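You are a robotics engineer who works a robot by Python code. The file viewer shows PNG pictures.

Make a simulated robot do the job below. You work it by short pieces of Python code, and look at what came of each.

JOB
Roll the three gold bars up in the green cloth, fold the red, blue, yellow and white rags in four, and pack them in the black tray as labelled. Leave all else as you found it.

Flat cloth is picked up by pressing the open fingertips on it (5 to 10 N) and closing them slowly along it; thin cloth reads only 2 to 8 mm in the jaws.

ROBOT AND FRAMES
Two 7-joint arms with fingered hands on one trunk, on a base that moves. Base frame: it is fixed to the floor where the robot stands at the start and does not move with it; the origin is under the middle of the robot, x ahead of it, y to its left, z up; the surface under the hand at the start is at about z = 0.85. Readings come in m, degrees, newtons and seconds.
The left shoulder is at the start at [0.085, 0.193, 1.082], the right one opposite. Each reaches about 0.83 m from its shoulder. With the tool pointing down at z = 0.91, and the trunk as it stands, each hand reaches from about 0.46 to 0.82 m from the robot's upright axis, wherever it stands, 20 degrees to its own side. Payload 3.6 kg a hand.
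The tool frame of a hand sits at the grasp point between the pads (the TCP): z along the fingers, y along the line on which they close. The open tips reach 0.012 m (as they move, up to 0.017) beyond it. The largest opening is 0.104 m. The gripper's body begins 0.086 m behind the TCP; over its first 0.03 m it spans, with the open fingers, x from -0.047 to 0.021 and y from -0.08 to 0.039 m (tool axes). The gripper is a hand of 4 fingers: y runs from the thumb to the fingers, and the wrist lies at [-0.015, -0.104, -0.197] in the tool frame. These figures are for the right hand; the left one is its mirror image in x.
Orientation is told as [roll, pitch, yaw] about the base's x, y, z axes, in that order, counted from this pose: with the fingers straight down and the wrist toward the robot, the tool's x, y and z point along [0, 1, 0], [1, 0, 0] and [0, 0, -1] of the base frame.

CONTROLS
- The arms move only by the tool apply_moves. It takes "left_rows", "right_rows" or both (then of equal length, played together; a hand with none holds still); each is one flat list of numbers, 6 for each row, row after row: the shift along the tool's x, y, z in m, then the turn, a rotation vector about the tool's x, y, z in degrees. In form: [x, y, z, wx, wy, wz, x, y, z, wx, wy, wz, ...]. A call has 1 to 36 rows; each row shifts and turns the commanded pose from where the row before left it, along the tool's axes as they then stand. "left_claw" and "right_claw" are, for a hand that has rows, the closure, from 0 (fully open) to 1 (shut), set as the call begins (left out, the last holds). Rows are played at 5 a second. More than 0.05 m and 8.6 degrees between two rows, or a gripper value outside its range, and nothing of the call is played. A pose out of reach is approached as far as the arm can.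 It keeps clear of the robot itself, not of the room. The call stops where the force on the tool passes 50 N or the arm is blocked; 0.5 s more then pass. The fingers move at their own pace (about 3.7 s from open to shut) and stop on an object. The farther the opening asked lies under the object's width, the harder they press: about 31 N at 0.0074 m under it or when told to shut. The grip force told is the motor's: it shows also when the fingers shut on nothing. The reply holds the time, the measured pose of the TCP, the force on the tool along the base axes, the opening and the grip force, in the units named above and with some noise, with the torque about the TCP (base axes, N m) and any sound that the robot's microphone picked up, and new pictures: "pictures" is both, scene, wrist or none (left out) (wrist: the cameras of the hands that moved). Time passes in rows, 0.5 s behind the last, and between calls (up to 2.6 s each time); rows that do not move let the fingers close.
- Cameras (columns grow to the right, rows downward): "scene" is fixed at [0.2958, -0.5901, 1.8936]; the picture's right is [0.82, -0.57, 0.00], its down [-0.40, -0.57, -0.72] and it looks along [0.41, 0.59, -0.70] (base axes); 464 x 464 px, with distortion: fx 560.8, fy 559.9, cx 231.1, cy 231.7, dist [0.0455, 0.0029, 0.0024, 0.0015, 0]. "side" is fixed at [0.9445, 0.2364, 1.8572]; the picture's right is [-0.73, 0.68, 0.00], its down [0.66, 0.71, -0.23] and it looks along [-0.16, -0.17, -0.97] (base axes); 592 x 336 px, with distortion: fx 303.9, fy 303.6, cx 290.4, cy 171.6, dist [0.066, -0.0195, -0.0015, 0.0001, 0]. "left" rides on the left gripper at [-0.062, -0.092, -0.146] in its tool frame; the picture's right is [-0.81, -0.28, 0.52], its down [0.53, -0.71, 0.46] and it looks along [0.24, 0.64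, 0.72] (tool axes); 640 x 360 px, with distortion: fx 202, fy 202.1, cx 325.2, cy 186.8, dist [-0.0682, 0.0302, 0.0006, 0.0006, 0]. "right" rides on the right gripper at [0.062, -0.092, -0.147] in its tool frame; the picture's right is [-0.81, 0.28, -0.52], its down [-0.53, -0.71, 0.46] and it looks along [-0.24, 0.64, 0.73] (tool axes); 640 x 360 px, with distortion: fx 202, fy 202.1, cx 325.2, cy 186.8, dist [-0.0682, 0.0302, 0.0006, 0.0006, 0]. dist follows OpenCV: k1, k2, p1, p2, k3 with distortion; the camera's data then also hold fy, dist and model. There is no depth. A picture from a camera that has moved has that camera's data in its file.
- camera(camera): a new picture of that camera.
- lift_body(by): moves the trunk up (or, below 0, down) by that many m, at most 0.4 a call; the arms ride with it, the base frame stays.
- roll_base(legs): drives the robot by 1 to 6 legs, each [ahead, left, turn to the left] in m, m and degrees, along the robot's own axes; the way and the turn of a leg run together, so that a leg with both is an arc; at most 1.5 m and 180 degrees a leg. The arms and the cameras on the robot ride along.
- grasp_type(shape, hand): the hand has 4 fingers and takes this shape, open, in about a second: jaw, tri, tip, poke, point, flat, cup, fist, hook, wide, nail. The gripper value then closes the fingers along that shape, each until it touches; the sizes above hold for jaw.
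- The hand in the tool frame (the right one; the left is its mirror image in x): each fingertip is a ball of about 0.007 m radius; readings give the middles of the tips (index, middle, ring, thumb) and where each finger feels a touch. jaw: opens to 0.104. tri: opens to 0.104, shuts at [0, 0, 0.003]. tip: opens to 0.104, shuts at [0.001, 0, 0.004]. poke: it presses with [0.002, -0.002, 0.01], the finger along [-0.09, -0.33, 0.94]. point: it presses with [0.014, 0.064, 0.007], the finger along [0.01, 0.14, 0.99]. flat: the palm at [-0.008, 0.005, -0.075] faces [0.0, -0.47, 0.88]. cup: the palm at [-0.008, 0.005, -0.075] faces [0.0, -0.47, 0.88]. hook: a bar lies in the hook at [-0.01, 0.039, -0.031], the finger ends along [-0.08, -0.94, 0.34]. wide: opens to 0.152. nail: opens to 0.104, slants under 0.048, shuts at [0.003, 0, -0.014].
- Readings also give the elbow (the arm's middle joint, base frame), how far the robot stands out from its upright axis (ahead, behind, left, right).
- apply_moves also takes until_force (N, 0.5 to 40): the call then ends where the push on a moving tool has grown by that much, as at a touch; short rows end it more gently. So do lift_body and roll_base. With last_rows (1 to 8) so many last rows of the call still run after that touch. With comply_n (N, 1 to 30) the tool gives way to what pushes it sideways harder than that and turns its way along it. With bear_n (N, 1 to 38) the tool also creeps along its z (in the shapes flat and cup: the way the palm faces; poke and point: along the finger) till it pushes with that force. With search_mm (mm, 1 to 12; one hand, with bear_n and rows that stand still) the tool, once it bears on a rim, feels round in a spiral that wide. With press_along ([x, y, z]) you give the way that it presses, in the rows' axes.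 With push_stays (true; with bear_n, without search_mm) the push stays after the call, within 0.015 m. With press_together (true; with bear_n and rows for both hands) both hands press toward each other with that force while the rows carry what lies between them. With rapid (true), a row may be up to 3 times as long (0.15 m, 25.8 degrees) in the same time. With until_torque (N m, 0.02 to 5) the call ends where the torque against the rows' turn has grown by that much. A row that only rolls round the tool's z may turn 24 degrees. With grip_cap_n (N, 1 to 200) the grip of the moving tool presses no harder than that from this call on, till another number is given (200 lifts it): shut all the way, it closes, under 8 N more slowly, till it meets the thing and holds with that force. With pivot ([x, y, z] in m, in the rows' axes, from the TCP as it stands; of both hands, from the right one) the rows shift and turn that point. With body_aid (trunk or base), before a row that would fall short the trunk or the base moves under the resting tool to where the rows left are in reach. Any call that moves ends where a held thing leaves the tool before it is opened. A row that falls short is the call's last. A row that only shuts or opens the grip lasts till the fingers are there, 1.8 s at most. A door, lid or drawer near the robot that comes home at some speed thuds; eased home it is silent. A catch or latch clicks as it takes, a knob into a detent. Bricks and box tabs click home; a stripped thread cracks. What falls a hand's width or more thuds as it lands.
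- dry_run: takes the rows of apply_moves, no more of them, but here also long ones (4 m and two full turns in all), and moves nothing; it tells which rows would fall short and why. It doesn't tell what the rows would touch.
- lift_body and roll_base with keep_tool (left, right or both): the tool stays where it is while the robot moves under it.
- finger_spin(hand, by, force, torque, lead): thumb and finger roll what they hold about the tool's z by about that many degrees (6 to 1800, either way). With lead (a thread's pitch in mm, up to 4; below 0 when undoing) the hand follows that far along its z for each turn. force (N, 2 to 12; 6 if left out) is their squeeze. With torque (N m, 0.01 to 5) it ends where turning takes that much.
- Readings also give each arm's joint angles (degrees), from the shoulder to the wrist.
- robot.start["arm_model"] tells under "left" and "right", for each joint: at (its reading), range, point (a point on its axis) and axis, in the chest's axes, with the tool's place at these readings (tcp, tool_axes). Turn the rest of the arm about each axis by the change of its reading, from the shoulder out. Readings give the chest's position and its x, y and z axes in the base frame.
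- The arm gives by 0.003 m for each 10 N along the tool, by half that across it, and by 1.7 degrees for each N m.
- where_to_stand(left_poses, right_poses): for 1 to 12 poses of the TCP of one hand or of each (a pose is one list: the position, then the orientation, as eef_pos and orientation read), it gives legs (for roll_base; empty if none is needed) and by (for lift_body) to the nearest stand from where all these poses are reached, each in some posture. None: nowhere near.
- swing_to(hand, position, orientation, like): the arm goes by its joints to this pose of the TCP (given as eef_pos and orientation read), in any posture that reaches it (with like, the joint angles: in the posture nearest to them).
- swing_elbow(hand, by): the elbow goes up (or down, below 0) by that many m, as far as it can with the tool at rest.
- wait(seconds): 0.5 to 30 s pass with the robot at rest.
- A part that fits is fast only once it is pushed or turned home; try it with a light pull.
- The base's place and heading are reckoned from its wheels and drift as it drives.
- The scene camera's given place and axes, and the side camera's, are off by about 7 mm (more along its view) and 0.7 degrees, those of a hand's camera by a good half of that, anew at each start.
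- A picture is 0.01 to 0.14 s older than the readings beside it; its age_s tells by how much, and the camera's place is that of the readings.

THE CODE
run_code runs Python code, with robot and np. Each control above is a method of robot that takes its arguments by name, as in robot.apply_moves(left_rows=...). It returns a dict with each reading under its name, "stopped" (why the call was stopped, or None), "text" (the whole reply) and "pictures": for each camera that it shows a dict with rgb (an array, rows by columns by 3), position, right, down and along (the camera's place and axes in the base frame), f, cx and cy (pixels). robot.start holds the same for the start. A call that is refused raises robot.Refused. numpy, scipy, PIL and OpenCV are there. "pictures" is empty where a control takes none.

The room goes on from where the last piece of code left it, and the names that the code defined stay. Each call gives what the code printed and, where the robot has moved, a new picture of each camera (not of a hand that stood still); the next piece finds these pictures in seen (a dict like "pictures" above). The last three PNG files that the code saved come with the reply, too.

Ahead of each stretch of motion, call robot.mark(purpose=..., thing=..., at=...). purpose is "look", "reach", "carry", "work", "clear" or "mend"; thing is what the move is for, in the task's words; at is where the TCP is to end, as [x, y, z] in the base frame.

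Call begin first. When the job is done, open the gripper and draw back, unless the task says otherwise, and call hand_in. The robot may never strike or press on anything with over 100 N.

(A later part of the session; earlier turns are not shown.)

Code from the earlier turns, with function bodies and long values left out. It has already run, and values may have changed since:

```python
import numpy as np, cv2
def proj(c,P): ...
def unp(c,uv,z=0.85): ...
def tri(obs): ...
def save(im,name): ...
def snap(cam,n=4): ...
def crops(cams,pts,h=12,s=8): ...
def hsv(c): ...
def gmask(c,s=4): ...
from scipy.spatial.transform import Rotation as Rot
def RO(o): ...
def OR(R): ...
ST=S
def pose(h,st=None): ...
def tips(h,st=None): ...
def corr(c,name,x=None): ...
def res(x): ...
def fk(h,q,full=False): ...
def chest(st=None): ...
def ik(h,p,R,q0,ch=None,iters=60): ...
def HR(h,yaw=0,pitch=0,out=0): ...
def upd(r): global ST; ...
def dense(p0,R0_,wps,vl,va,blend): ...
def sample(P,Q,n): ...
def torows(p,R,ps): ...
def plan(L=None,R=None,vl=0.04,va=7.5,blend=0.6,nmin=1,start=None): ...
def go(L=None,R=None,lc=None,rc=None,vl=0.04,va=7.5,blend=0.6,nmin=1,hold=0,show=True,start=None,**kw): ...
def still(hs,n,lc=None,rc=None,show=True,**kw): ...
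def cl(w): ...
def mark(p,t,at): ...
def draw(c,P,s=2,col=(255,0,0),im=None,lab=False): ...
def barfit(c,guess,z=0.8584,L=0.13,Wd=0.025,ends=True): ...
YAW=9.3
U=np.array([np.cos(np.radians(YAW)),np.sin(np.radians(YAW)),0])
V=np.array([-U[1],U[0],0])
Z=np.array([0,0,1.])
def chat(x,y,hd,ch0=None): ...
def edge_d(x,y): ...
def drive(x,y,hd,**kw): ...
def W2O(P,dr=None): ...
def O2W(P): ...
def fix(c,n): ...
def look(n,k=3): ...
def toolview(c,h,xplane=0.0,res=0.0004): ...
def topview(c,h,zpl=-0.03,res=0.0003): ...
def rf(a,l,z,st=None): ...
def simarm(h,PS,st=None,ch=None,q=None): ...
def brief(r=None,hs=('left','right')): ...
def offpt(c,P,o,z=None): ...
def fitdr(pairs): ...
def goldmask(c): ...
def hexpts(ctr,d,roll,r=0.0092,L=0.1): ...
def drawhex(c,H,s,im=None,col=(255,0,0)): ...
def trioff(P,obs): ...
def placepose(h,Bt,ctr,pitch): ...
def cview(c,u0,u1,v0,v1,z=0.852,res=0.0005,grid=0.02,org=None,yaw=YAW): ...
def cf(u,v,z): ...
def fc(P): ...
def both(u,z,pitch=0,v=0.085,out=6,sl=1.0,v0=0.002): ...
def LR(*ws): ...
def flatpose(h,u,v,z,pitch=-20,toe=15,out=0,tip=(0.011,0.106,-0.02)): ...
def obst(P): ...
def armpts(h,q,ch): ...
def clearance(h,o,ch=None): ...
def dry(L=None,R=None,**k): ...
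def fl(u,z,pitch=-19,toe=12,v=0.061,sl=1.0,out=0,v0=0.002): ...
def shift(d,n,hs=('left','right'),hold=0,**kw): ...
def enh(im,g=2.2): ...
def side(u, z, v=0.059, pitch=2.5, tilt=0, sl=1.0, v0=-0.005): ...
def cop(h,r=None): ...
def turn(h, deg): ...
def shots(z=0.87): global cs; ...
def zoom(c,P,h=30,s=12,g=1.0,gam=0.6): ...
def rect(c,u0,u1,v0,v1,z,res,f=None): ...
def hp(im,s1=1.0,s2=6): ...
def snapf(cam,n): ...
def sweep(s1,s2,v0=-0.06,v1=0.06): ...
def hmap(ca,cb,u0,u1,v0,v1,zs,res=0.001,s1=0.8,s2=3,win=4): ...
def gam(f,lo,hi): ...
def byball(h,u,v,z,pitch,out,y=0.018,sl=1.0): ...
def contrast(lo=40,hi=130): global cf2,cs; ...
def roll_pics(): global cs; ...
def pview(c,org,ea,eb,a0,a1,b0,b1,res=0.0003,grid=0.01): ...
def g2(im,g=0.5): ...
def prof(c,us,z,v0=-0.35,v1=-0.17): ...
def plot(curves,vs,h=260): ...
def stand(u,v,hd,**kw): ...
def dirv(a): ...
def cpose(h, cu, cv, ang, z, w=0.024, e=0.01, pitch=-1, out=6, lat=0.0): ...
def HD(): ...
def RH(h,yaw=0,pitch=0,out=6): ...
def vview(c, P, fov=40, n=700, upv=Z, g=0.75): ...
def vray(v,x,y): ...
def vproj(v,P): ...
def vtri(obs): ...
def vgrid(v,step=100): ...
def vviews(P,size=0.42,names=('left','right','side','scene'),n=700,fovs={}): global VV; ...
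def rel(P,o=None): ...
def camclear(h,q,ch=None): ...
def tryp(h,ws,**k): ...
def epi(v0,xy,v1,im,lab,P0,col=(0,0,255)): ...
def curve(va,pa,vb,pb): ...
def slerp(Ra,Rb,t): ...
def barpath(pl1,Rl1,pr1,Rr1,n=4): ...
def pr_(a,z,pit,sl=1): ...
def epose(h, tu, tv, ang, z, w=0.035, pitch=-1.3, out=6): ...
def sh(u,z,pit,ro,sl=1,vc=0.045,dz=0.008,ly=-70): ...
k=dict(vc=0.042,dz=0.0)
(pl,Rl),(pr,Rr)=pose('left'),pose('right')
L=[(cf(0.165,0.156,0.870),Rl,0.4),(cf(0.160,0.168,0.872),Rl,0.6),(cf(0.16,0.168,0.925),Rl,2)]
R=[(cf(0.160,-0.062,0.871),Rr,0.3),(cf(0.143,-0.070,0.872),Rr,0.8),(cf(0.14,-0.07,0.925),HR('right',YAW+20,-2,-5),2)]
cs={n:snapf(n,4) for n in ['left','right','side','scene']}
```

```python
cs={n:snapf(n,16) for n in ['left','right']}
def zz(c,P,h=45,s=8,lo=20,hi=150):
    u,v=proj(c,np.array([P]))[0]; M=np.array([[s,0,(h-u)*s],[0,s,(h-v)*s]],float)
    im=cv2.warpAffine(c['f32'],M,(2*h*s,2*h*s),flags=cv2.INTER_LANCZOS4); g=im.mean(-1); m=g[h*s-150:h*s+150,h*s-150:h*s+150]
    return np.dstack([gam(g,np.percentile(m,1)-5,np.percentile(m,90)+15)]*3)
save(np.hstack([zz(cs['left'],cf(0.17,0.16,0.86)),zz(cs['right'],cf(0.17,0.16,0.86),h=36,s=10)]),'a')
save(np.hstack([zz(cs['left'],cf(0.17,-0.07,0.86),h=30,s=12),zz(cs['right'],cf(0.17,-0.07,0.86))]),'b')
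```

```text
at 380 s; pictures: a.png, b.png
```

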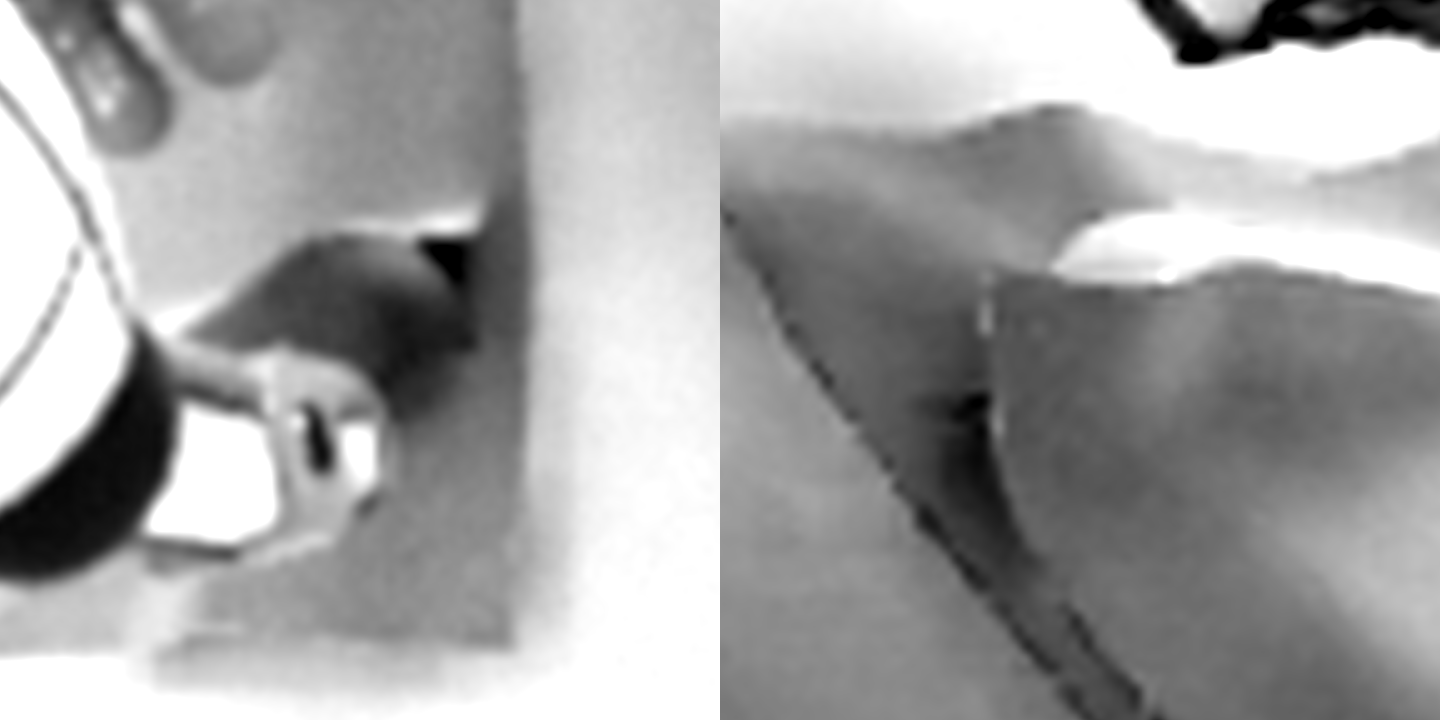

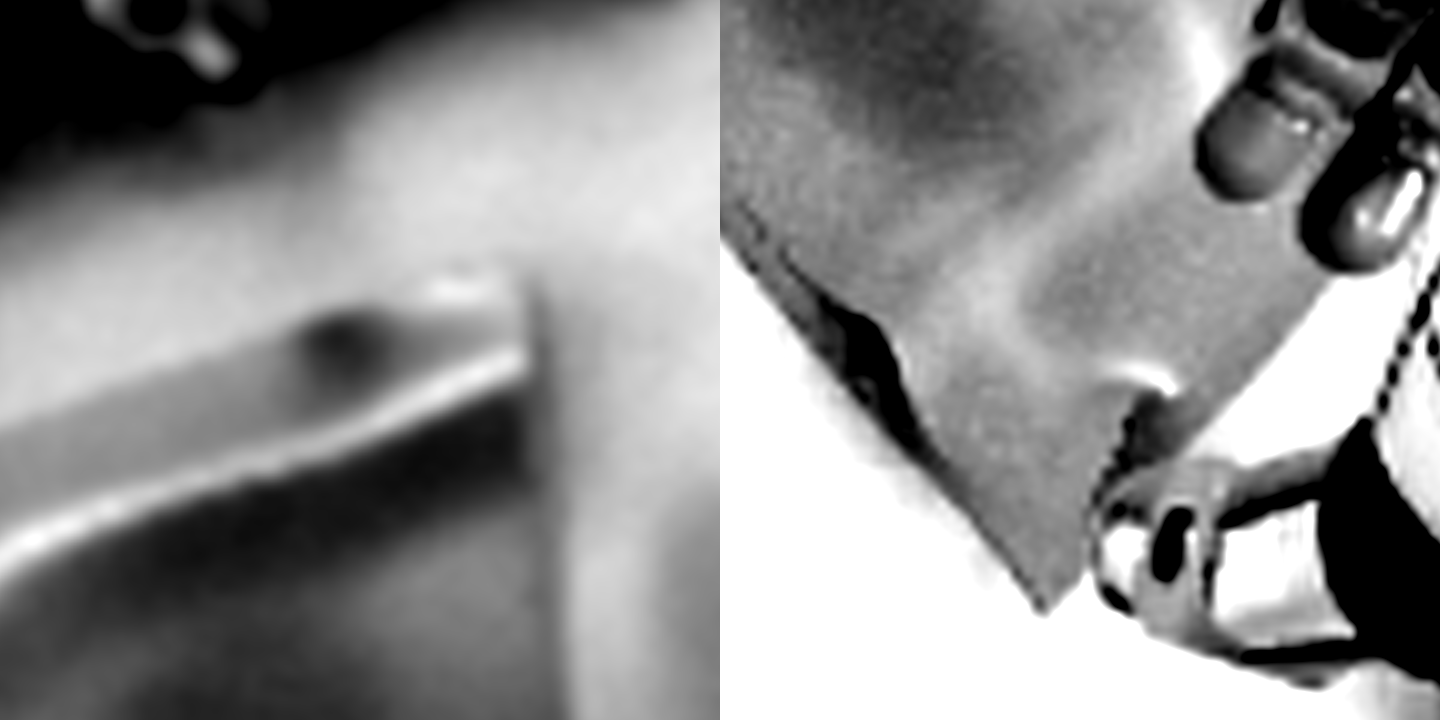

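```python
def zuv(c,P,h,s,x,y):
    u,v=proj(c,np.array([P]))[0]; return (u-h+x/s,v-h+y/s)
P=cf(0.17,0.16,0.86)
p,e=tri([(cs['left'],zuv(cs['left'],P,45,8,420,238)),(cs['right'],zuv(cs['right'],P,36,10,272,272))]); print('crest',fc(p),e)
for xy in [(475,345),(485,210),(400,425),(515,640)]: print(xy,fc(np.ravel(unp(cs['left'],zuv(cs['left'],P,45,8,*xy),0.854))))
p,e=tri([(cs['left'],zuv(cs['left'],P,45,8,340,235)),(cs['right'],zuv(cs['right'],P,36,10,520,265))]); print('crest2',fc(p),e)
```

```text
crest [0.1529 0.1517 0.8806] [0.00011664000362835118, 0.00011664000362856672]
(475, 345) [0.1543 0.1575 0.854 ]
(485, 210) [0.152  0.1363 0.854 ]
(400, 425) [0.1661 0.1682 0.854 ]
(515, 640) [0.1501 0.1985 0.854 ]
crest2 [0.1703 0.1476 0.8833] [0.006404863663203092, 0.006404863663202878]
at 380 s; pictures: none, as the robot has not moved
```

```python
mark('work','top left corner of the red rag smoothed',cf(0.167,0.145,0.864))
a=-84
L=[epose('left',0.165,0.176,a,0.895,pitch=-0.5),epose('left',0.164,0.158,a,0.876,pitch=-0.5),epose('left',0.164,0.147,a,0.8665,pitch=-0.5)]
L=[(L[0][0],L[0][1],2),L[1],L[2]]
if dry(L=L,vl=0.006):
    go(L=L,vl=0.006,show=False)
    still(('left',),3,bear_n=2.5); print([fc(t).round(4) for t in tips('left')],cop('left'))
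    c0=look('right',3); d0=look('left',3)
    shift(-0.021*dirv(a),7,hs=('left',),hold=1,left_claw=cl(0.077),bear_n=2.5); print([fc(t).round(4) for t in tips('left')],cop('left'))
    mark('clear','red rag',cf(0.167,0.145,0.91))
    shift(0.045*Z,2,hs=('left',))
    cs={n:snapf(n,4) for n in ['left','right']}
    save(np.hstack([cview(c,0.12,0.26,0.06,0.23,z=0.856,res=0.0004) for c in (d0,c0,cs['left'],cs['right'])]),'a')
```

```text
13 rows: every row is in reach
   left low elbow [0.346 0.483 0.986] end q [ 75.  31. -43.  93.  81. -83. -38.] err 0.0002 clear (np.float64(0.079), 'elbow', 'table', 11)
t 383.8 stopped: None
  left [0.5899 0.2443 0.8645] [ -5.8  -0.4 -74.5] F [0.2, 0.3, 3.2] w 0.0345 g 0.0 elb [0.346, 0.482, 0.985]
     left_mean force : [0.05, 0.15, 1.44]
     right_mean force : [-0.62, 0.17, 0.35]
[array([0.1632, 0.0966, 0.8613]), array([0.1796, 0.1002, 0.86  ]), array([0.196 , 0.1002, 0.8621]), array([0.1638, 0.1481, 0.8618])] [ 0.0144 -0.0373]
t 385.9 stopped: None
  left [0.5844 0.2637 0.8637] [ -5.8  -0.7 -74.5] F [0.1, -0.7, 2.8] w 0.0453 g 0.9 elb [0.335, 0.494, 0.986]
[array([0.1605, 0.1161, 0.8615]), array([0.179 , 0.1109, 0.8604]), array([0.1937, 0.1202, 0.8615]), array([0.1609, 0.1695, 0.8603])] [0.0113 0.0172]
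t 386.8 stopped: None
  left [0.584  0.2643 0.9077] [ -5.8  -0.4 -74.4] F [0.1, -0.3, 0.1] w 0.0697 g 0.2 elb [0.346, 0.497, 1.002]
at 387 s; pictures: scene, left, side, a.png
```

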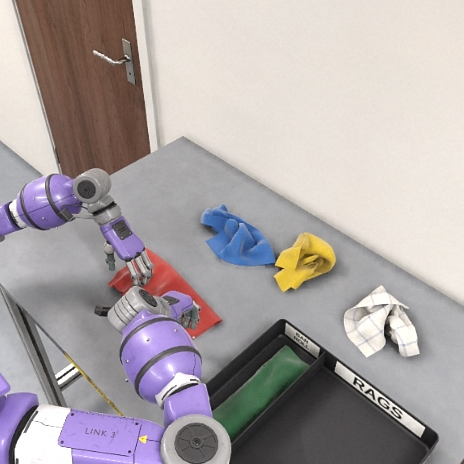

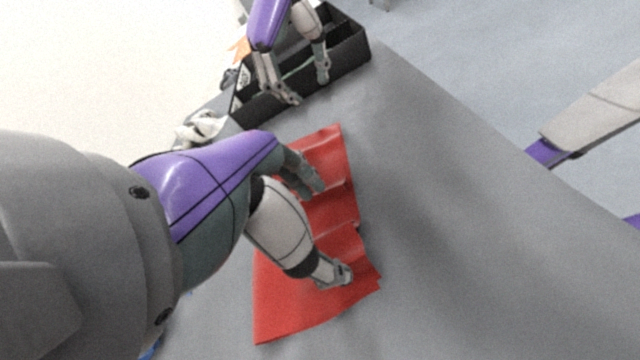

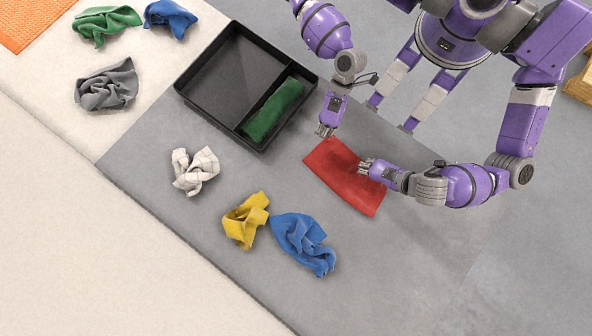

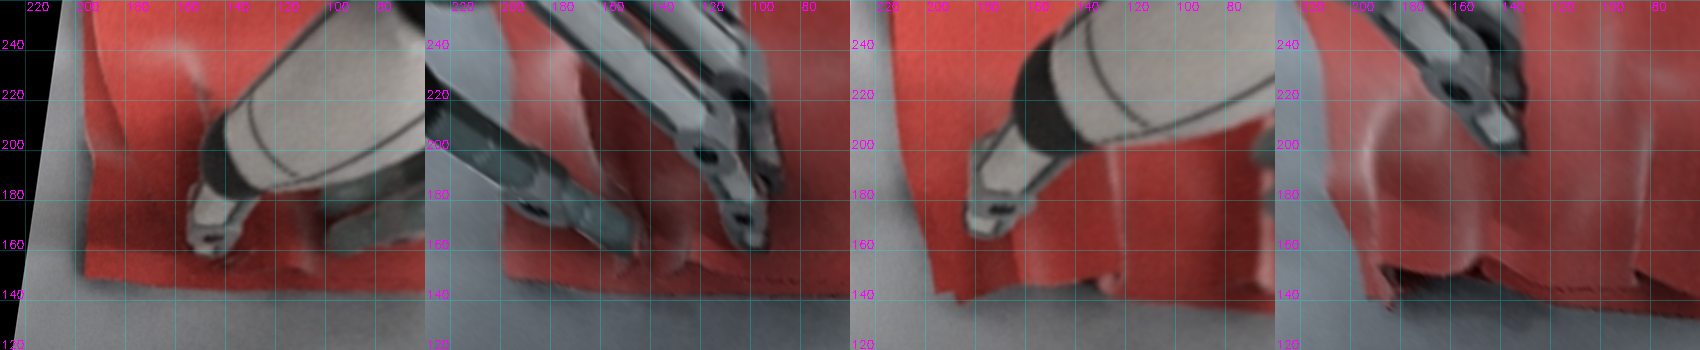

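```python
cs={n:snapf(n,8) for n in ['left','right','side','scene']}
save(np.hstack([cview(cs[n],0.10,0.34,-0.12,0.26,z=0.856,res=0.0005) for n in ('left','right')]),'a')
save(np.hstack([cview(cs[n],0.10,0.34,-0.12,0.26,z=0.856,res=0.0005) for n in ('side','scene')]),'b')
```

```text
at 387 s; pictures: a.png, b.png
```

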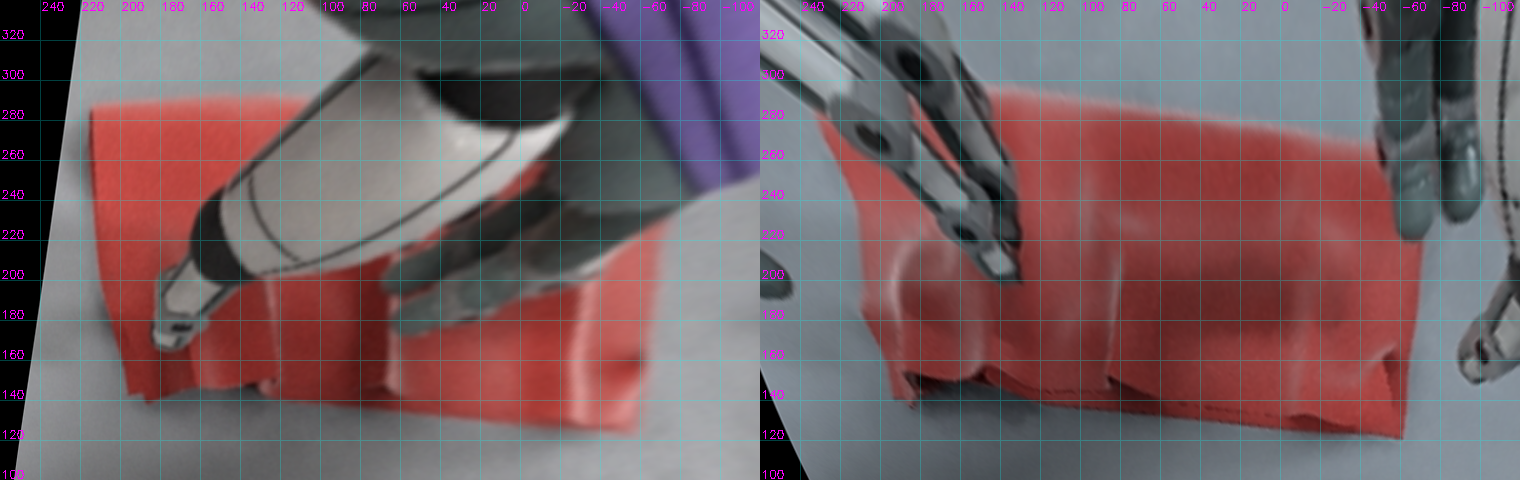

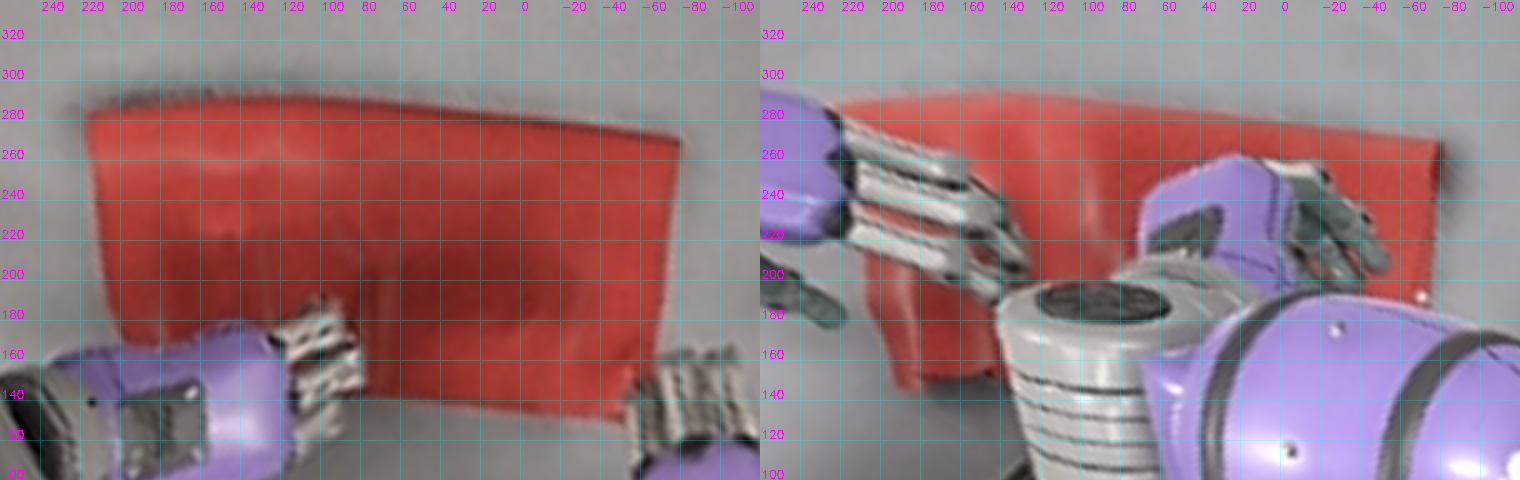

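```python
def handsph(h,p,Rm,w=0.04):
    s=-1 if h=='left' else 1; t=w/2+0.007; S_=[]
    for x0,x1 in ((0.006,0.012),(-0.011,-0.012),(-0.028,-0.036)):
        S_+=[(x0,t,0.003,0.008),((x0*3+x1)/4,t+0.014,-0.005,0.009),((x0+x1)/2,0.033+0.55*t,-0.03,0.01),(x1,0.03+0.25*t,-0.052,0.01),(x1,0.03,-0.075,0.012)]
    S_+=[(0,-t,0.003,0.008),(0.003,-t-0.008,-0.016,0.01),(0.005,-0.03-0.35*t,-0.04,0.012),(0.008,-0.036,-0.065,0.019),(-0.012,0.002,-0.095,0.033),(-0.013,-0.033,-0.118,0.035),(-0.014,-0.068,-0.15,0.036),(-0.015,-0.104,-0.197,0.045),(0.062,-0.092,-0.146,0.024),(0.03,-0.1,-0.165,0.012)]
    S_=np.array(S_); S_[:,0]*=s
    return p+S_[:,:3]@Rm.T,S_[:,3]
def handgap(wl,wr,w=0.04):
    a,ra=handsph('left',wl[0],wl[1],w); b,rb=handsph('right',wr[0],wr[1],w)
    d=np.linalg.norm(a[:,None]-b[None],axis=-1)-ra[:,None]-rb[None]; i,j=np.unravel_index(d.argmin(),d.shape); return round(d.min(),3),int(i),int(j)
def gaps(L,R,w=0.04,**k):
    rows,PS=plan(L,R,**k); return min(handgap(a,b,w) for a,b in zip(PS['left'],PS['right']))
W2=0.042
pr_,Rr_=epose('right',0.147,-0.046,78,0.867,w=W2,pitch=-0.8,out=5)
pl_,Rl_=epose('left',0.238,-0.008,-90,0.867,w=W2,pitch=-0.6,out=6)
print(fc(pl_),fc(pr_),handgap((pl_,Rl_),(pr_,Rr_),W2))
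L=[(pl_+0.055*Z+0.05*V,Rl_),(pl_+0.04*Z,Rl_,0.7)]; R=[(pr_+0.055*Z-0.01*V,HR('right',YAW+65,-1,5)),(pr_+0.04*Z,Rr_,0.7)]
print(gaps(L,R,0.05),tryp('left',L),tryp('right',R)); dry(L=L,R=R)
```

```text
[ 0.238 -0.036  0.867] [ 0.1528 -0.0186  0.867 ] (np.float64(0.006), 18, 14)
(np.float64(0.0), 2, 12) ('err 0.0002 0.0', array([ 95.,   1., -50.,  54.,  78., -82., -47.]), 'elb', array([0.37, 0.17, 1.05]), 'cam', np.float64(0.008), (np.float64(0.095), 'elbow', 'table', 0)) ('err 0.0002 0.0', array([110.,  48., -90., 102., 106., -54., -31.]), 'elb', array([ 0.3 , -0.41,  1.13]), 'cam', np.float64(0.053), (np.float64(0.131), 'bulb', 'tray', 10))
12 rows: every row is in reach
   left low elbow [0.347 0.497 1.002] end q [ 95.   1. -50.  54.  78. -82. -47.] err 0.0001 clear (np.float64(0.095), 'elbow', 'table', 0)
   right low elbow [ 0.47  -0.248  1.128] end q [110.  48. -90. 102. 106. -54. -31.] err 0.0002 clear (np.float64(0.131), 'bulb', 'tray', 10)
   arm to arm (np.float64(0.085), 'j7', 'j7', 11)
at 387 s; pictures: scene, side
```

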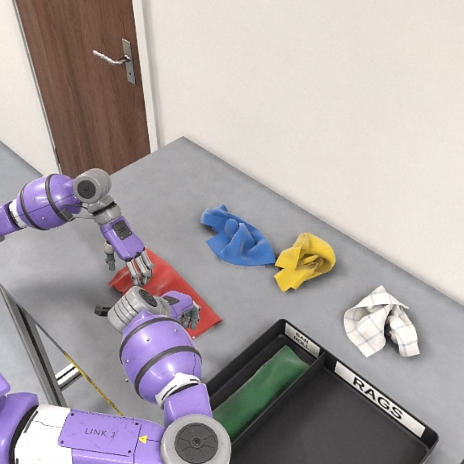

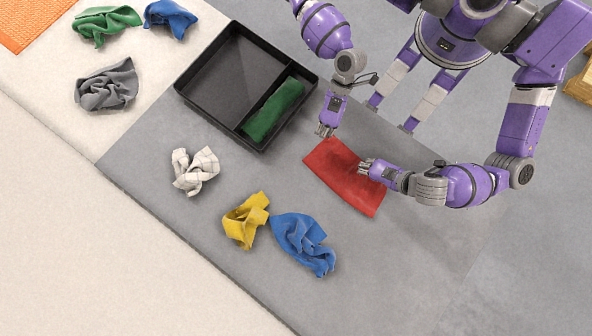

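```python
pr_,Rr_=epose('right',0.145,-0.046,85,0.867,w=W2,pitch=-0.8,out=3)
pl_,Rl_=epose('left',0.245,-0.008,-92,0.867,w=W2,pitch=-0.6,out=8)
print(fc(pl_),fc(pr_),handgap((pl_,Rl_),(pr_,Rr_),W2))
L=[(pl_+0.055*Z+0.085*V,Rl_),(pl_+0.035*Z,Rl_,0.7)]; R=[(pr_+0.055*Z-0.02*V-0.005*U,HR('right',YAW+78,-1,3)),(pr_+0.035*Z,Rr_,0.25)]
g=gaps(L,R,0.05); print(g,tryp('left',L))
mark('reach','right end of the half-folded red rag',pr_)
if g[0]>0.008 and dry(L=L,R=R):
    go(L=L,R=R,vl=0.03,lc=cl(W2),rc=cl(W2))
    cs={n:snapf(n,4) for n in ['left','right']}
    save(np.hstack([cview(cs[n],0.10,0.30,-0.10,0.08,z=0.856,res=0.0003,grid=0.01) for n in ('left','right')]),'a')
```

```text
[ 0.244 -0.036  0.867] [ 0.1474 -0.0181  0.867 ] (np.float64(0.027), 18, 14)
(np.float64(0.023), 2, 12) ('err 0.0003 0.0', array([ 97.,  -3., -50.,  44.,  80., -84., -53.]), 'elb', array([0.37, 0.16, 1.07]), 'cam', np.float64(-0.001), (np.float64(0.095), 'elbow', 'table', 0))
15 rows: every row is in reach
   left low elbow [0.347 0.497 1.002] end q [ 97.  -3. -50.  44.  80. -84. -53.] err 0.0002 clear (np.float64(0.095), 'elbow', 'table', 0)
   right low elbow [ 0.472 -0.245  1.127] end q [110.  47. -90. 102. 108. -55. -39.] err 0.0002 clear (np.float64(0.129), 'bulb', 'tray', 14)
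   arm to arm (np.float64(0.09), 'cam', 'j7', 14)
t 390.2 stopped: None
  left [0.6915 0.1009 0.9016] [ -8.   -0.6 -82.8] F [-0.1, -0.2, 0.6] w 0.0428 g 0.1 elb [0.4541, 0.323, 1.072]
  right [0.5934 0.103  0.9022] [ 3.1 -1.1 94.3] F [-0.7, 0.0, 0.4] w 0.0419 g 0.0 elb [0.471, -0.245, 1.124]
at 390 s; pictures: scene, right, left, side, a.png
```

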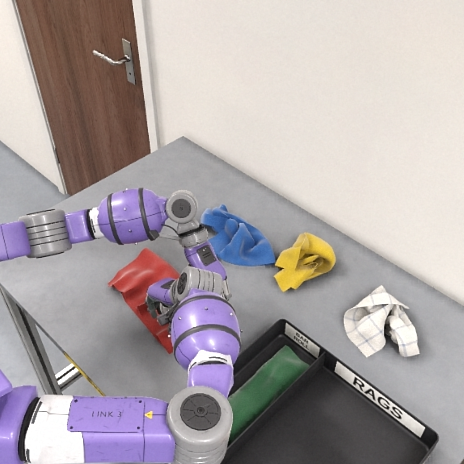

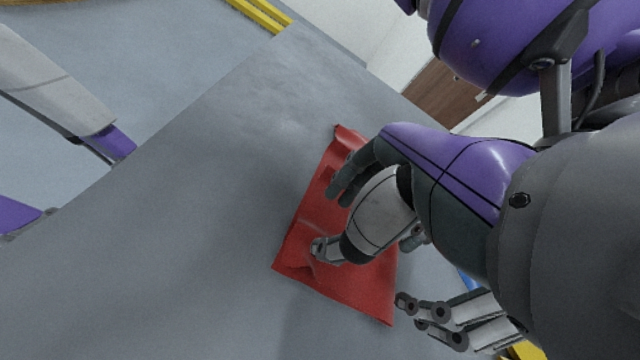

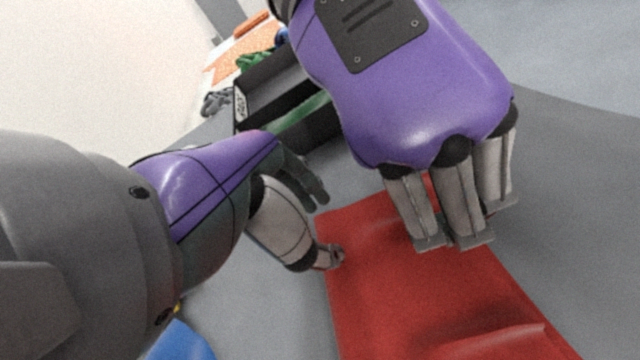

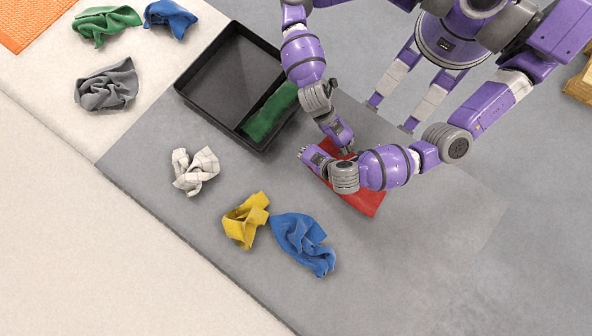

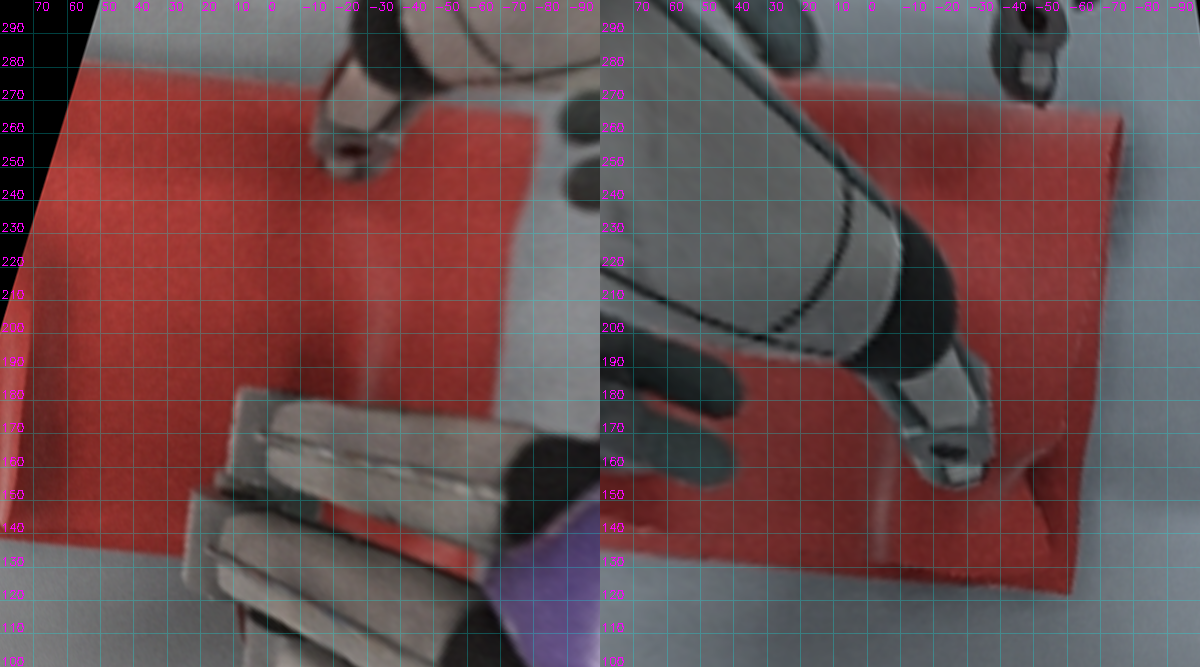

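```python
go(L=[(pl_,Rl_)],R=[(pr_+0.001*V,Rr_)],vl=0.012,show=False)
still(('left','right'),5,bear_n=7)
for h in ('left','right'): print([fc(t).round(4) for t in tips(h)],cop(h))
c0=look('right',3)
still(('left','right'),11,lc=1.0,rc=1.0,grip_cap_n=18,bear_n=7)
print(ST['left_fingertips'],ST['right_fingertips'])
c1=look('right',3)
mark('carry','half-folded red rag to the RAGS compartment',cf(0.14,-0.47,1.17))
shift(0.05*Z+0.015*V,3)
print(ST['left_fingertips'],ST['right_fingertips'])
c2=look('right',3)
f=lambda c: cv2.resize(c['rgb'][150:350,250:430],None,fx=3,fy=3,interpolation=cv2.INTER_LANCZOS4)
save(np.hstack([f(c0),f(c1),f(c2)]),'a')
```

```text
t 393.3 stopped: None
  left [0.6912 0.0989 0.8645] [ -7.7  -1.1 -82.8] F [0.5, -0.3, 7.8] w 0.0426 g 0.0 elb [0.452, 0.321, 1.065]
  right [0.5942 0.1036 0.8632] [ 2.4 -0.6 94.3] F [-0.8, -0.4, 8.6] w 0.0416 g 0.1 elb [0.471, -0.241, 1.105]
     left_mean force : [0.16, -0.25, 4.72]
     right_mean force : [-0.7, -0.38, 5.36]
[array([ 0.2356, -0.0654,  0.8622]), array([ 0.2518, -0.0644,  0.8594]), array([ 0.2689, -0.0663,  0.8606]), array([ 0.2435, -0.0088,  0.8609])] [0.0134 0.0159]
[array([0.1434, 0.0109, 0.8596]), array([0.1615, 0.0102, 0.8589]), array([0.1783, 0.0086, 0.8623]), array([ 0.1456, -0.0458,  0.8601])] [-0.0077 -0.0216]
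t 397.9 stopped: None
  left [0.6898 0.0986 0.8652] [ -8.   -0.9 -82.8] F [-5.5, -0.1, 8.0] w 0.0002 g 17.6 elb [0.452, 0.321, 1.066]
  right [0.5949 0.1039 0.8641] [ 2.3 -0.8 94.3] F [2.5, 0.5, 6.3] w 0.0 g 18.2 elb [0.47, -0.241, 1.105]
     left_mean force : [-4.0, -0.3, 8.02]
     right_mean force : [1.57, 0.22, 6.59]
[[-0.0038, 0.0064, 0.0034], [0.0112, 0.0093, 0.0032], [0.0281, 0.0029, 0.0003], [0.0043, -0.0061, 0.0019]] [[0.0025, 0.0018, 0.0037], [-0.0126, 0.0014, 0.0041], [-0.0271, 0.0014, -0.0002], [-0.0009, -0.0135, 0.0035]]
t 398.9 stopped: None
  left [0.6873 0.1136 0.9106] [ -8.1  -0.7 -82.9] F [-3.3, -0.7, 0.4] w 0.0 g 17.6 elb [0.454, 0.344, 1.078]
  right [0.5929 0.1183 0.9096] [ 2.4 -0.8 94.3] F [2.9, 0.5, 0.2] w 0.0 g 18.0 elb [0.477, -0.236, 1.122]
[[-0.0038, 0.0064, 0.0034], [0.0112, 0.0093, 0.0032], [0.0279, 0.0015, 0.0007], [0.0043, -0.0061, 0.0019]] [[0.0019, 0.0025, 0.003], [-0.0115, 0.001, 0.0047], [-0.0271, 0.0014, -0.0002], [-0.0009, -0.0135, 0.0035]]
at 399 s; pictures: scene, right, left, side, a.png
```

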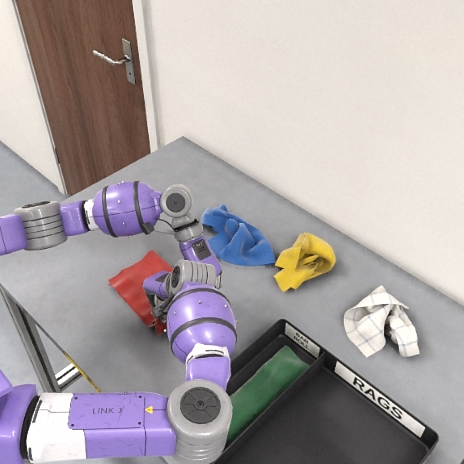

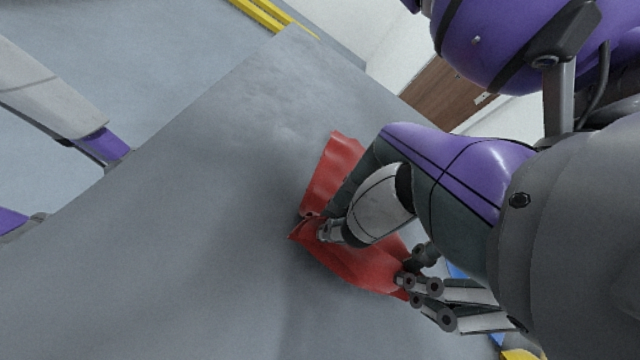

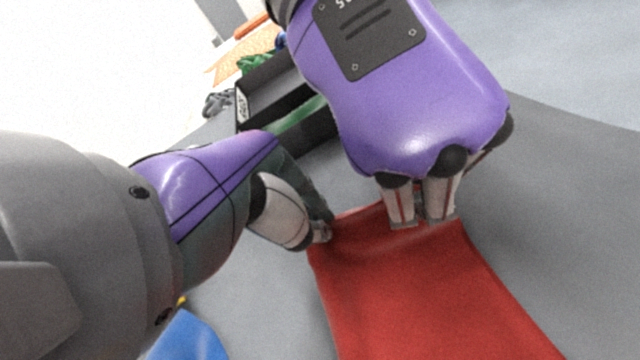

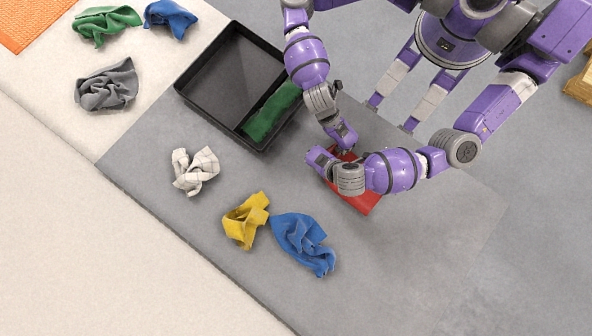

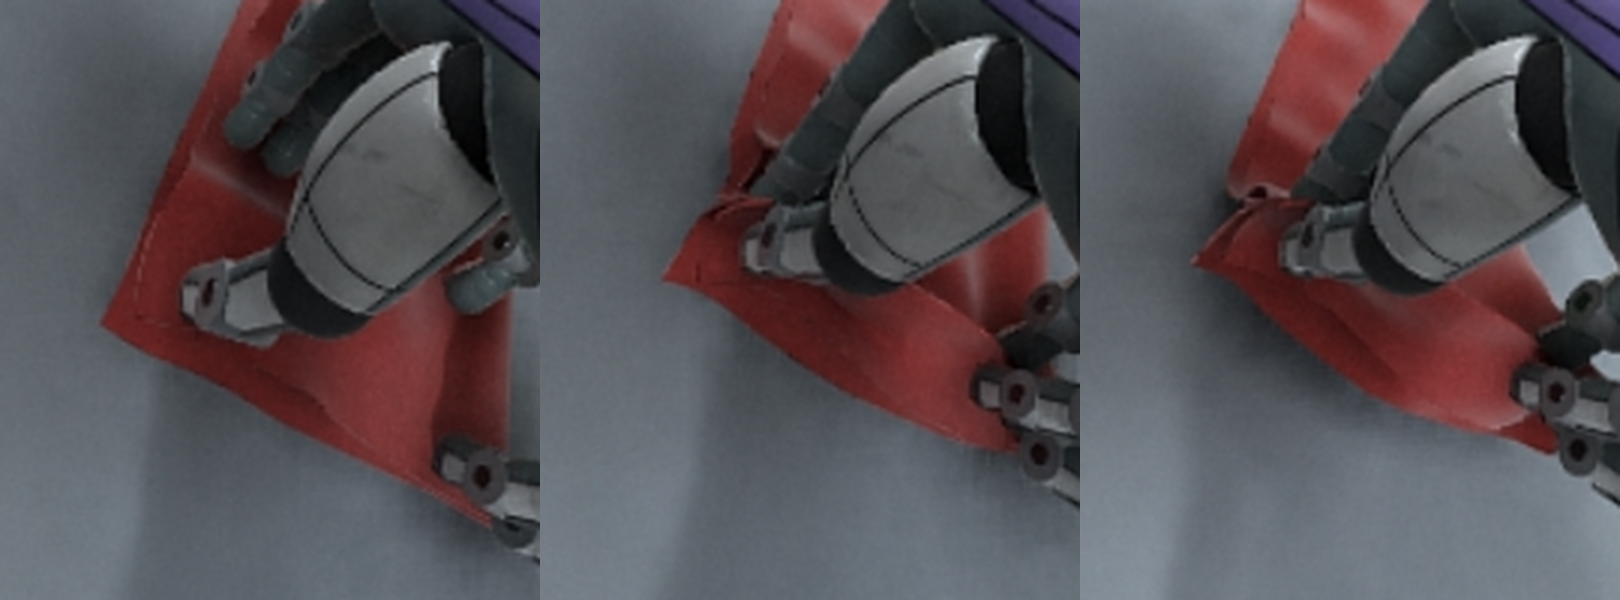

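```python
def vch(u,v,hd):
    x,y,h=ST['robot x, y, heading']; cp,cR=chest(); Rz=Rot.from_euler('z',YAW+hd-h,degrees=True).as_matrix(); p=cf(u,v,0)
    return p+Rz@(cp-[x,y,0]),Rz@cR
def vtest(st,poses):
    ch=vch(*st); out={}
    for h,ws in poses.items():
        q=np.array(ST[h+'_joint angles'],float); res=[]
        for w in ws:
            q,e,er,el=ik(h,w[0],w[1],q,ch,iters=150); res.append((q,e,er,el))
        out[h]=('err %.3f/%.0f'%(max(r[1] for r in res),max(r[2] for r in res)),'cam',min(camclear(h,r[0],ch) for r in res),clearance(h,res,ch),res[-1][0].round())
    return out
print(fc(pose('left')[0]),fc(pose('right')[0]))
def tp(uc,v,z,pit=0,sl=1,sp=0.094,ly=-84,ry=88): return (cf(uc+sp/2,v,z),HR('left',YAW+ly,pit,8),sl),(cf(uc-sp/2,v+0.002,z),HR('right',YAW+ry,pit,3),sl)
Lp,Rp=LR(tp(0.25,-0.52,1.17),tp(0.25,-0.52,1.10),tp(0.25,-0.37,0.97),tp(0.25,-0.48,0.88))
for st in [(-0.23,-0.36,0),(-0.20,-0.36,0),(-0.20,-0.45,0),(-0.20,-0.30,-12),(-0.2,-0.25,-20)]: print(st,vtest(st,{'left':Lp,'right':Rp}))
print(handgap(Lp[0],Rp[0],0.0),handgap(Lp[0],Rp[0],0.03))
```

```text
[ 0.2415 -0.0225  0.9106] [ 0.1491 -0.0026  0.9096]
(-0.23, -0.36, 0) {'left': ('err 0.000/0', 'cam', np.float64(0.023), (np.float64(0.072), 'bulb', 'tray', 3), array([ 93.,   6., -63.,  66.,  83., -72., -32.])), 'right': ('err 0.000/0', 'cam', np.float64(0.016), (np.float64(0.078), 'j7', 'tray', 3), array([106.,  57., -90., 110., 107., -55., -43.]))}
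(-0.2, -0.36, 0) {'left': ('err 0.000/0', 'cam', np.float64(0.032), (np.float64(0.066), 'fore', 'tray', 3), array([ 91.,   9., -64.,  77.,  81., -71., -25.])), 'right': ('err 0.000/0', 'cam', np.float64(0.021), (np.float64(0.078), 'j7', 'tray', 3), array([106.,  60., -92., 117., 104., -53., -40.]))}
(-0.2, -0.45, 0) {'left': ('err 0.000/0', 'cam', np.float64(0.02), (np.float64(0.056), 'elbow', 'tray', 3), array([ 87.,  22., -59.,  86.,  84., -75., -29.])), 'right': ('err 0.000/0', 'cam', np.float64(0.039), (np.float64(0.078), 'j7', 'tray', 3), array([110.,  45., -96., 116.,  95., -48., -23.]))}
(-0.2, -0.3, -12) {'left': ('err 0.000/0', 'cam', np.float64(0.043), (np.float64(0.066), 'fore', 'tray', 3), array([ 90.,  17., -63.,  82.,  78., -68., -16.])), 'right': ('err 0.000/0', 'cam', np.float64(0.003), (np.float64(0.078), 'j7', 'tray', 3), array([106.,  49., -89., 105., 110., -61., -53.]))}
(-0.2, -0.25, -20) {'left': ('err 0.000/0', 'cam', np.float64(0.047), (np.float64(0.068), 'fore', 'tray', 3), array([ 90.,  20., -63.,  82.,  76., -66., -10.])), 'right': ('err 0.000/0', 'cam', np.float64(-0.013), (np.float64(0.078), 'j7', 'tray', 3), array([105.,  42., -87.,  95., 114., -68., -62.]))}
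(np.float64(0.02), 18, 14) (np.float64(0.02), 18, 14)
at 399 s; pictures: none, as the robot has not moved
```

```python
def tp(uc,v,z,pit=0,sl=1,sp=0.0915,ly=-85,ry=88,dv=0.008): return (cf(uc+sp/2,v,z),HR('left',YAW+ly,pit,8),sl),(cf(uc-sp/2,v+dv,z),HR('right',YAW+ry,pit,3),sl)
L,R=LR(tp(0.185,-0.01,1.0,-2),tp(0.15,-0.06,1.185,-10))
print(gaps(L,R,0.0),tryp('left',L),tryp('right',R))
if dry(L=L,R=R,vl=0.03):
    go(L=L,R=R,vl=0.03,hold=2)
cs={n:snapf(n,3) for n in ['left','right','side','scene']}
P=(pose('left')[0]+pose('right')[0])/2-0.13*Z
vviews(P,size=0.42,n=500,fovs={'left':45,'right':45})
save(np.hstack([vgrid(VV[k]) for k in VV]),'b')
```

```text
(np.float64(0.019), 18, 14) ('err 0.0000 0.0', array([121.,   3., -49.,  61.,  99., -88., -22.]), 'elb', array([0.38, 0.19, 1.19]), 'cam', np.float64(0.01), (np.float64(0.167), 'bulb', 'table', 0)) ('err 0.0000 0.0', array([131.,  53., -69.,  99., 133., -81., -32.]), 'elb', array([ 0.27, -0.43,  1.22]), 'cam', np.float64(0.026), (np.float64(0.132), 'bulb', 'tray', 0))
13 rows: every row is in reach
   left low elbow [0.454 0.345 1.078] end q [121.   3. -49.  61.  99. -88. -22.] err 0.0002 clear (np.float64(0.167), 'bulb', 'table', 0)
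   right low elbow [ 0.477 -0.235  1.123] end q [131.  53. -69.  99. 133. -81. -32.] err 0.0002 clear (np.float64(0.132), 'bulb', 'tray', 0)
   arm to arm (np.float64(0.088), 'cam', 'j7', 0)
t 402.1 stopped: None
  left [0.6494 0.0685 1.1854] [ -7.8 -10.  -75.8] F [-1.9, -0.8, 0.4] w 0.0 g 18.1 elb [0.463, 0.353, 1.196]
  right [0.5571 0.063  1.1849] [ 3.1 -9.7 97.6] F [1.4, 0.5, 0.0] w 0.0 g 18.1 elb [0.45, -0.269, 1.216]
     left_mean force : [-1.99, -0.87, 0.24]
     right_mean force : [1.43, 0.43, 0.1]
at 404 s; pictures: scene, right, left, side, b.png
```

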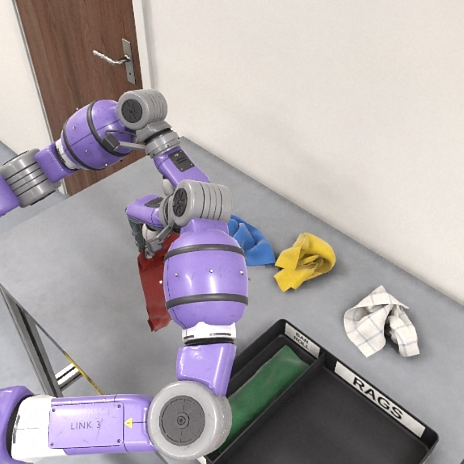

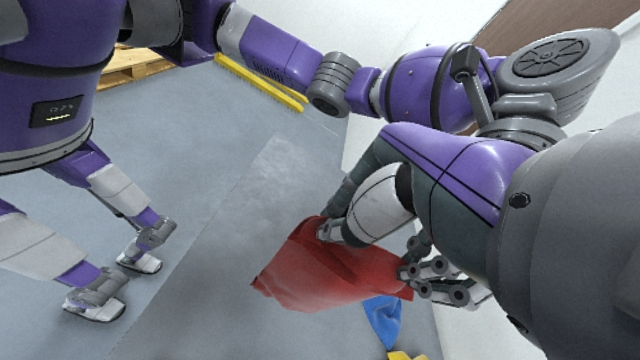

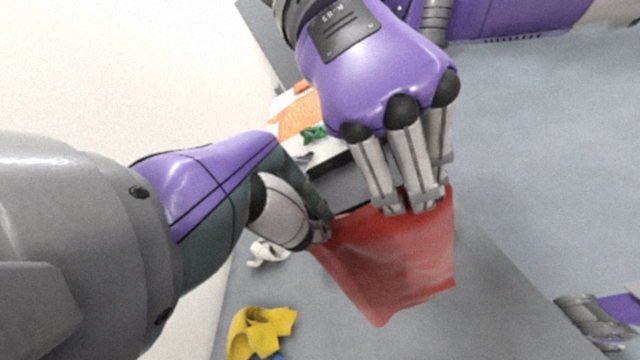

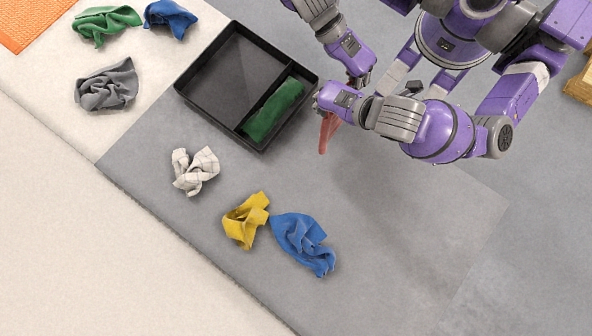

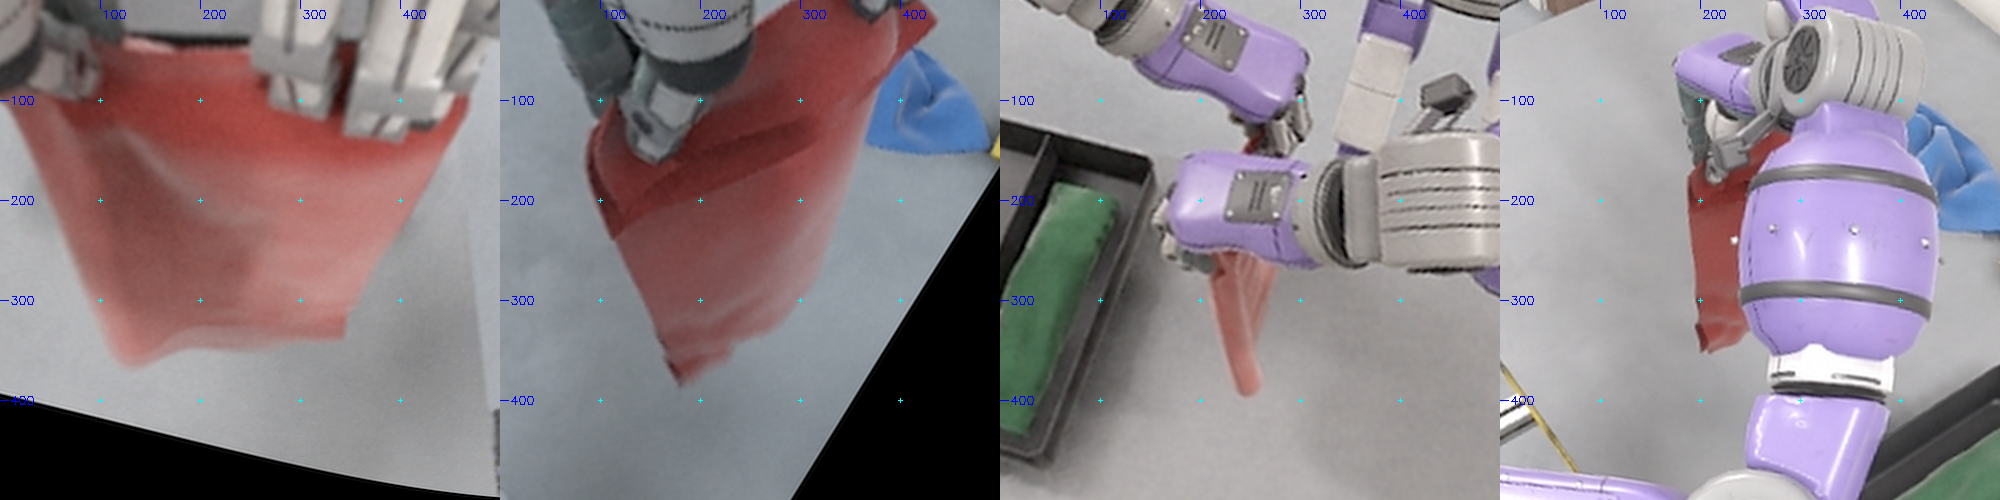

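```python
m=(pose('left')[0]+pose('right')[0])/2
p,e=vtri([(VV['left'],(130,367)),(VV['side'],(250,395))]); print('spine',fc(p)-fc(m),e)
p,e=vtri([(VV['left'],(345,337)),(VV['right'],(178,387)),(VV['scene'],(205,352))]); print('open',fc(p)-fc(m),e)
print(fc(m),ST['left_elbow'],ST['right_elbow'])
mark('carry','half-folded red rag to the RAGS compartment',cf(0.215,-0.50,1.185))
stand(-0.21,-0.38,0)
print(fc(pose('left')[0]),fc(pose('right')[0]))
cs={n:snapf(n,3) for n in ['left','right','side','scene']}
save(np.hstack([g2(cview(cs[n],-0.02,0.39,-0.62,-0.16,z=0.911,res=0.0008),0.6) for n in ['left','right','side']]),'b')
```

```text
spine [ 0.0784  0.0282 -0.2707] [0.0033, 0.0033]
open [-0.0546  0.0062 -0.2415] [0.0077, 0.0013, 0.0085]
[ 0.1509 -0.0562  1.1852] [0.463, 0.353, 1.196] [0.45, -0.269, 1.216]
t 408.8 stopped: None
  left [ 0.8332 -0.3357  1.1853] [ -7.8 -10.  -75.1] F [-2.3, -0.7, -0.2] w 0.0 g 17.6 elb [0.643, -0.0539, 1.196]
  right [ 0.7411 -0.3424  1.1849] [ 3.1 -9.7 98.3] F [1.5, 0.2, 0.0] w 0.0 g 18.2 elb [0.638, -0.676, 1.216]
[0.2967, -0.3036, 9.4] [0.3494, -0.2945, 1.1717]
[ 0.3129 -0.4895  1.1853] [ 0.2209 -0.4812  1.1849]
at 409 s; pictures: scene, right, left, side, b.png
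```

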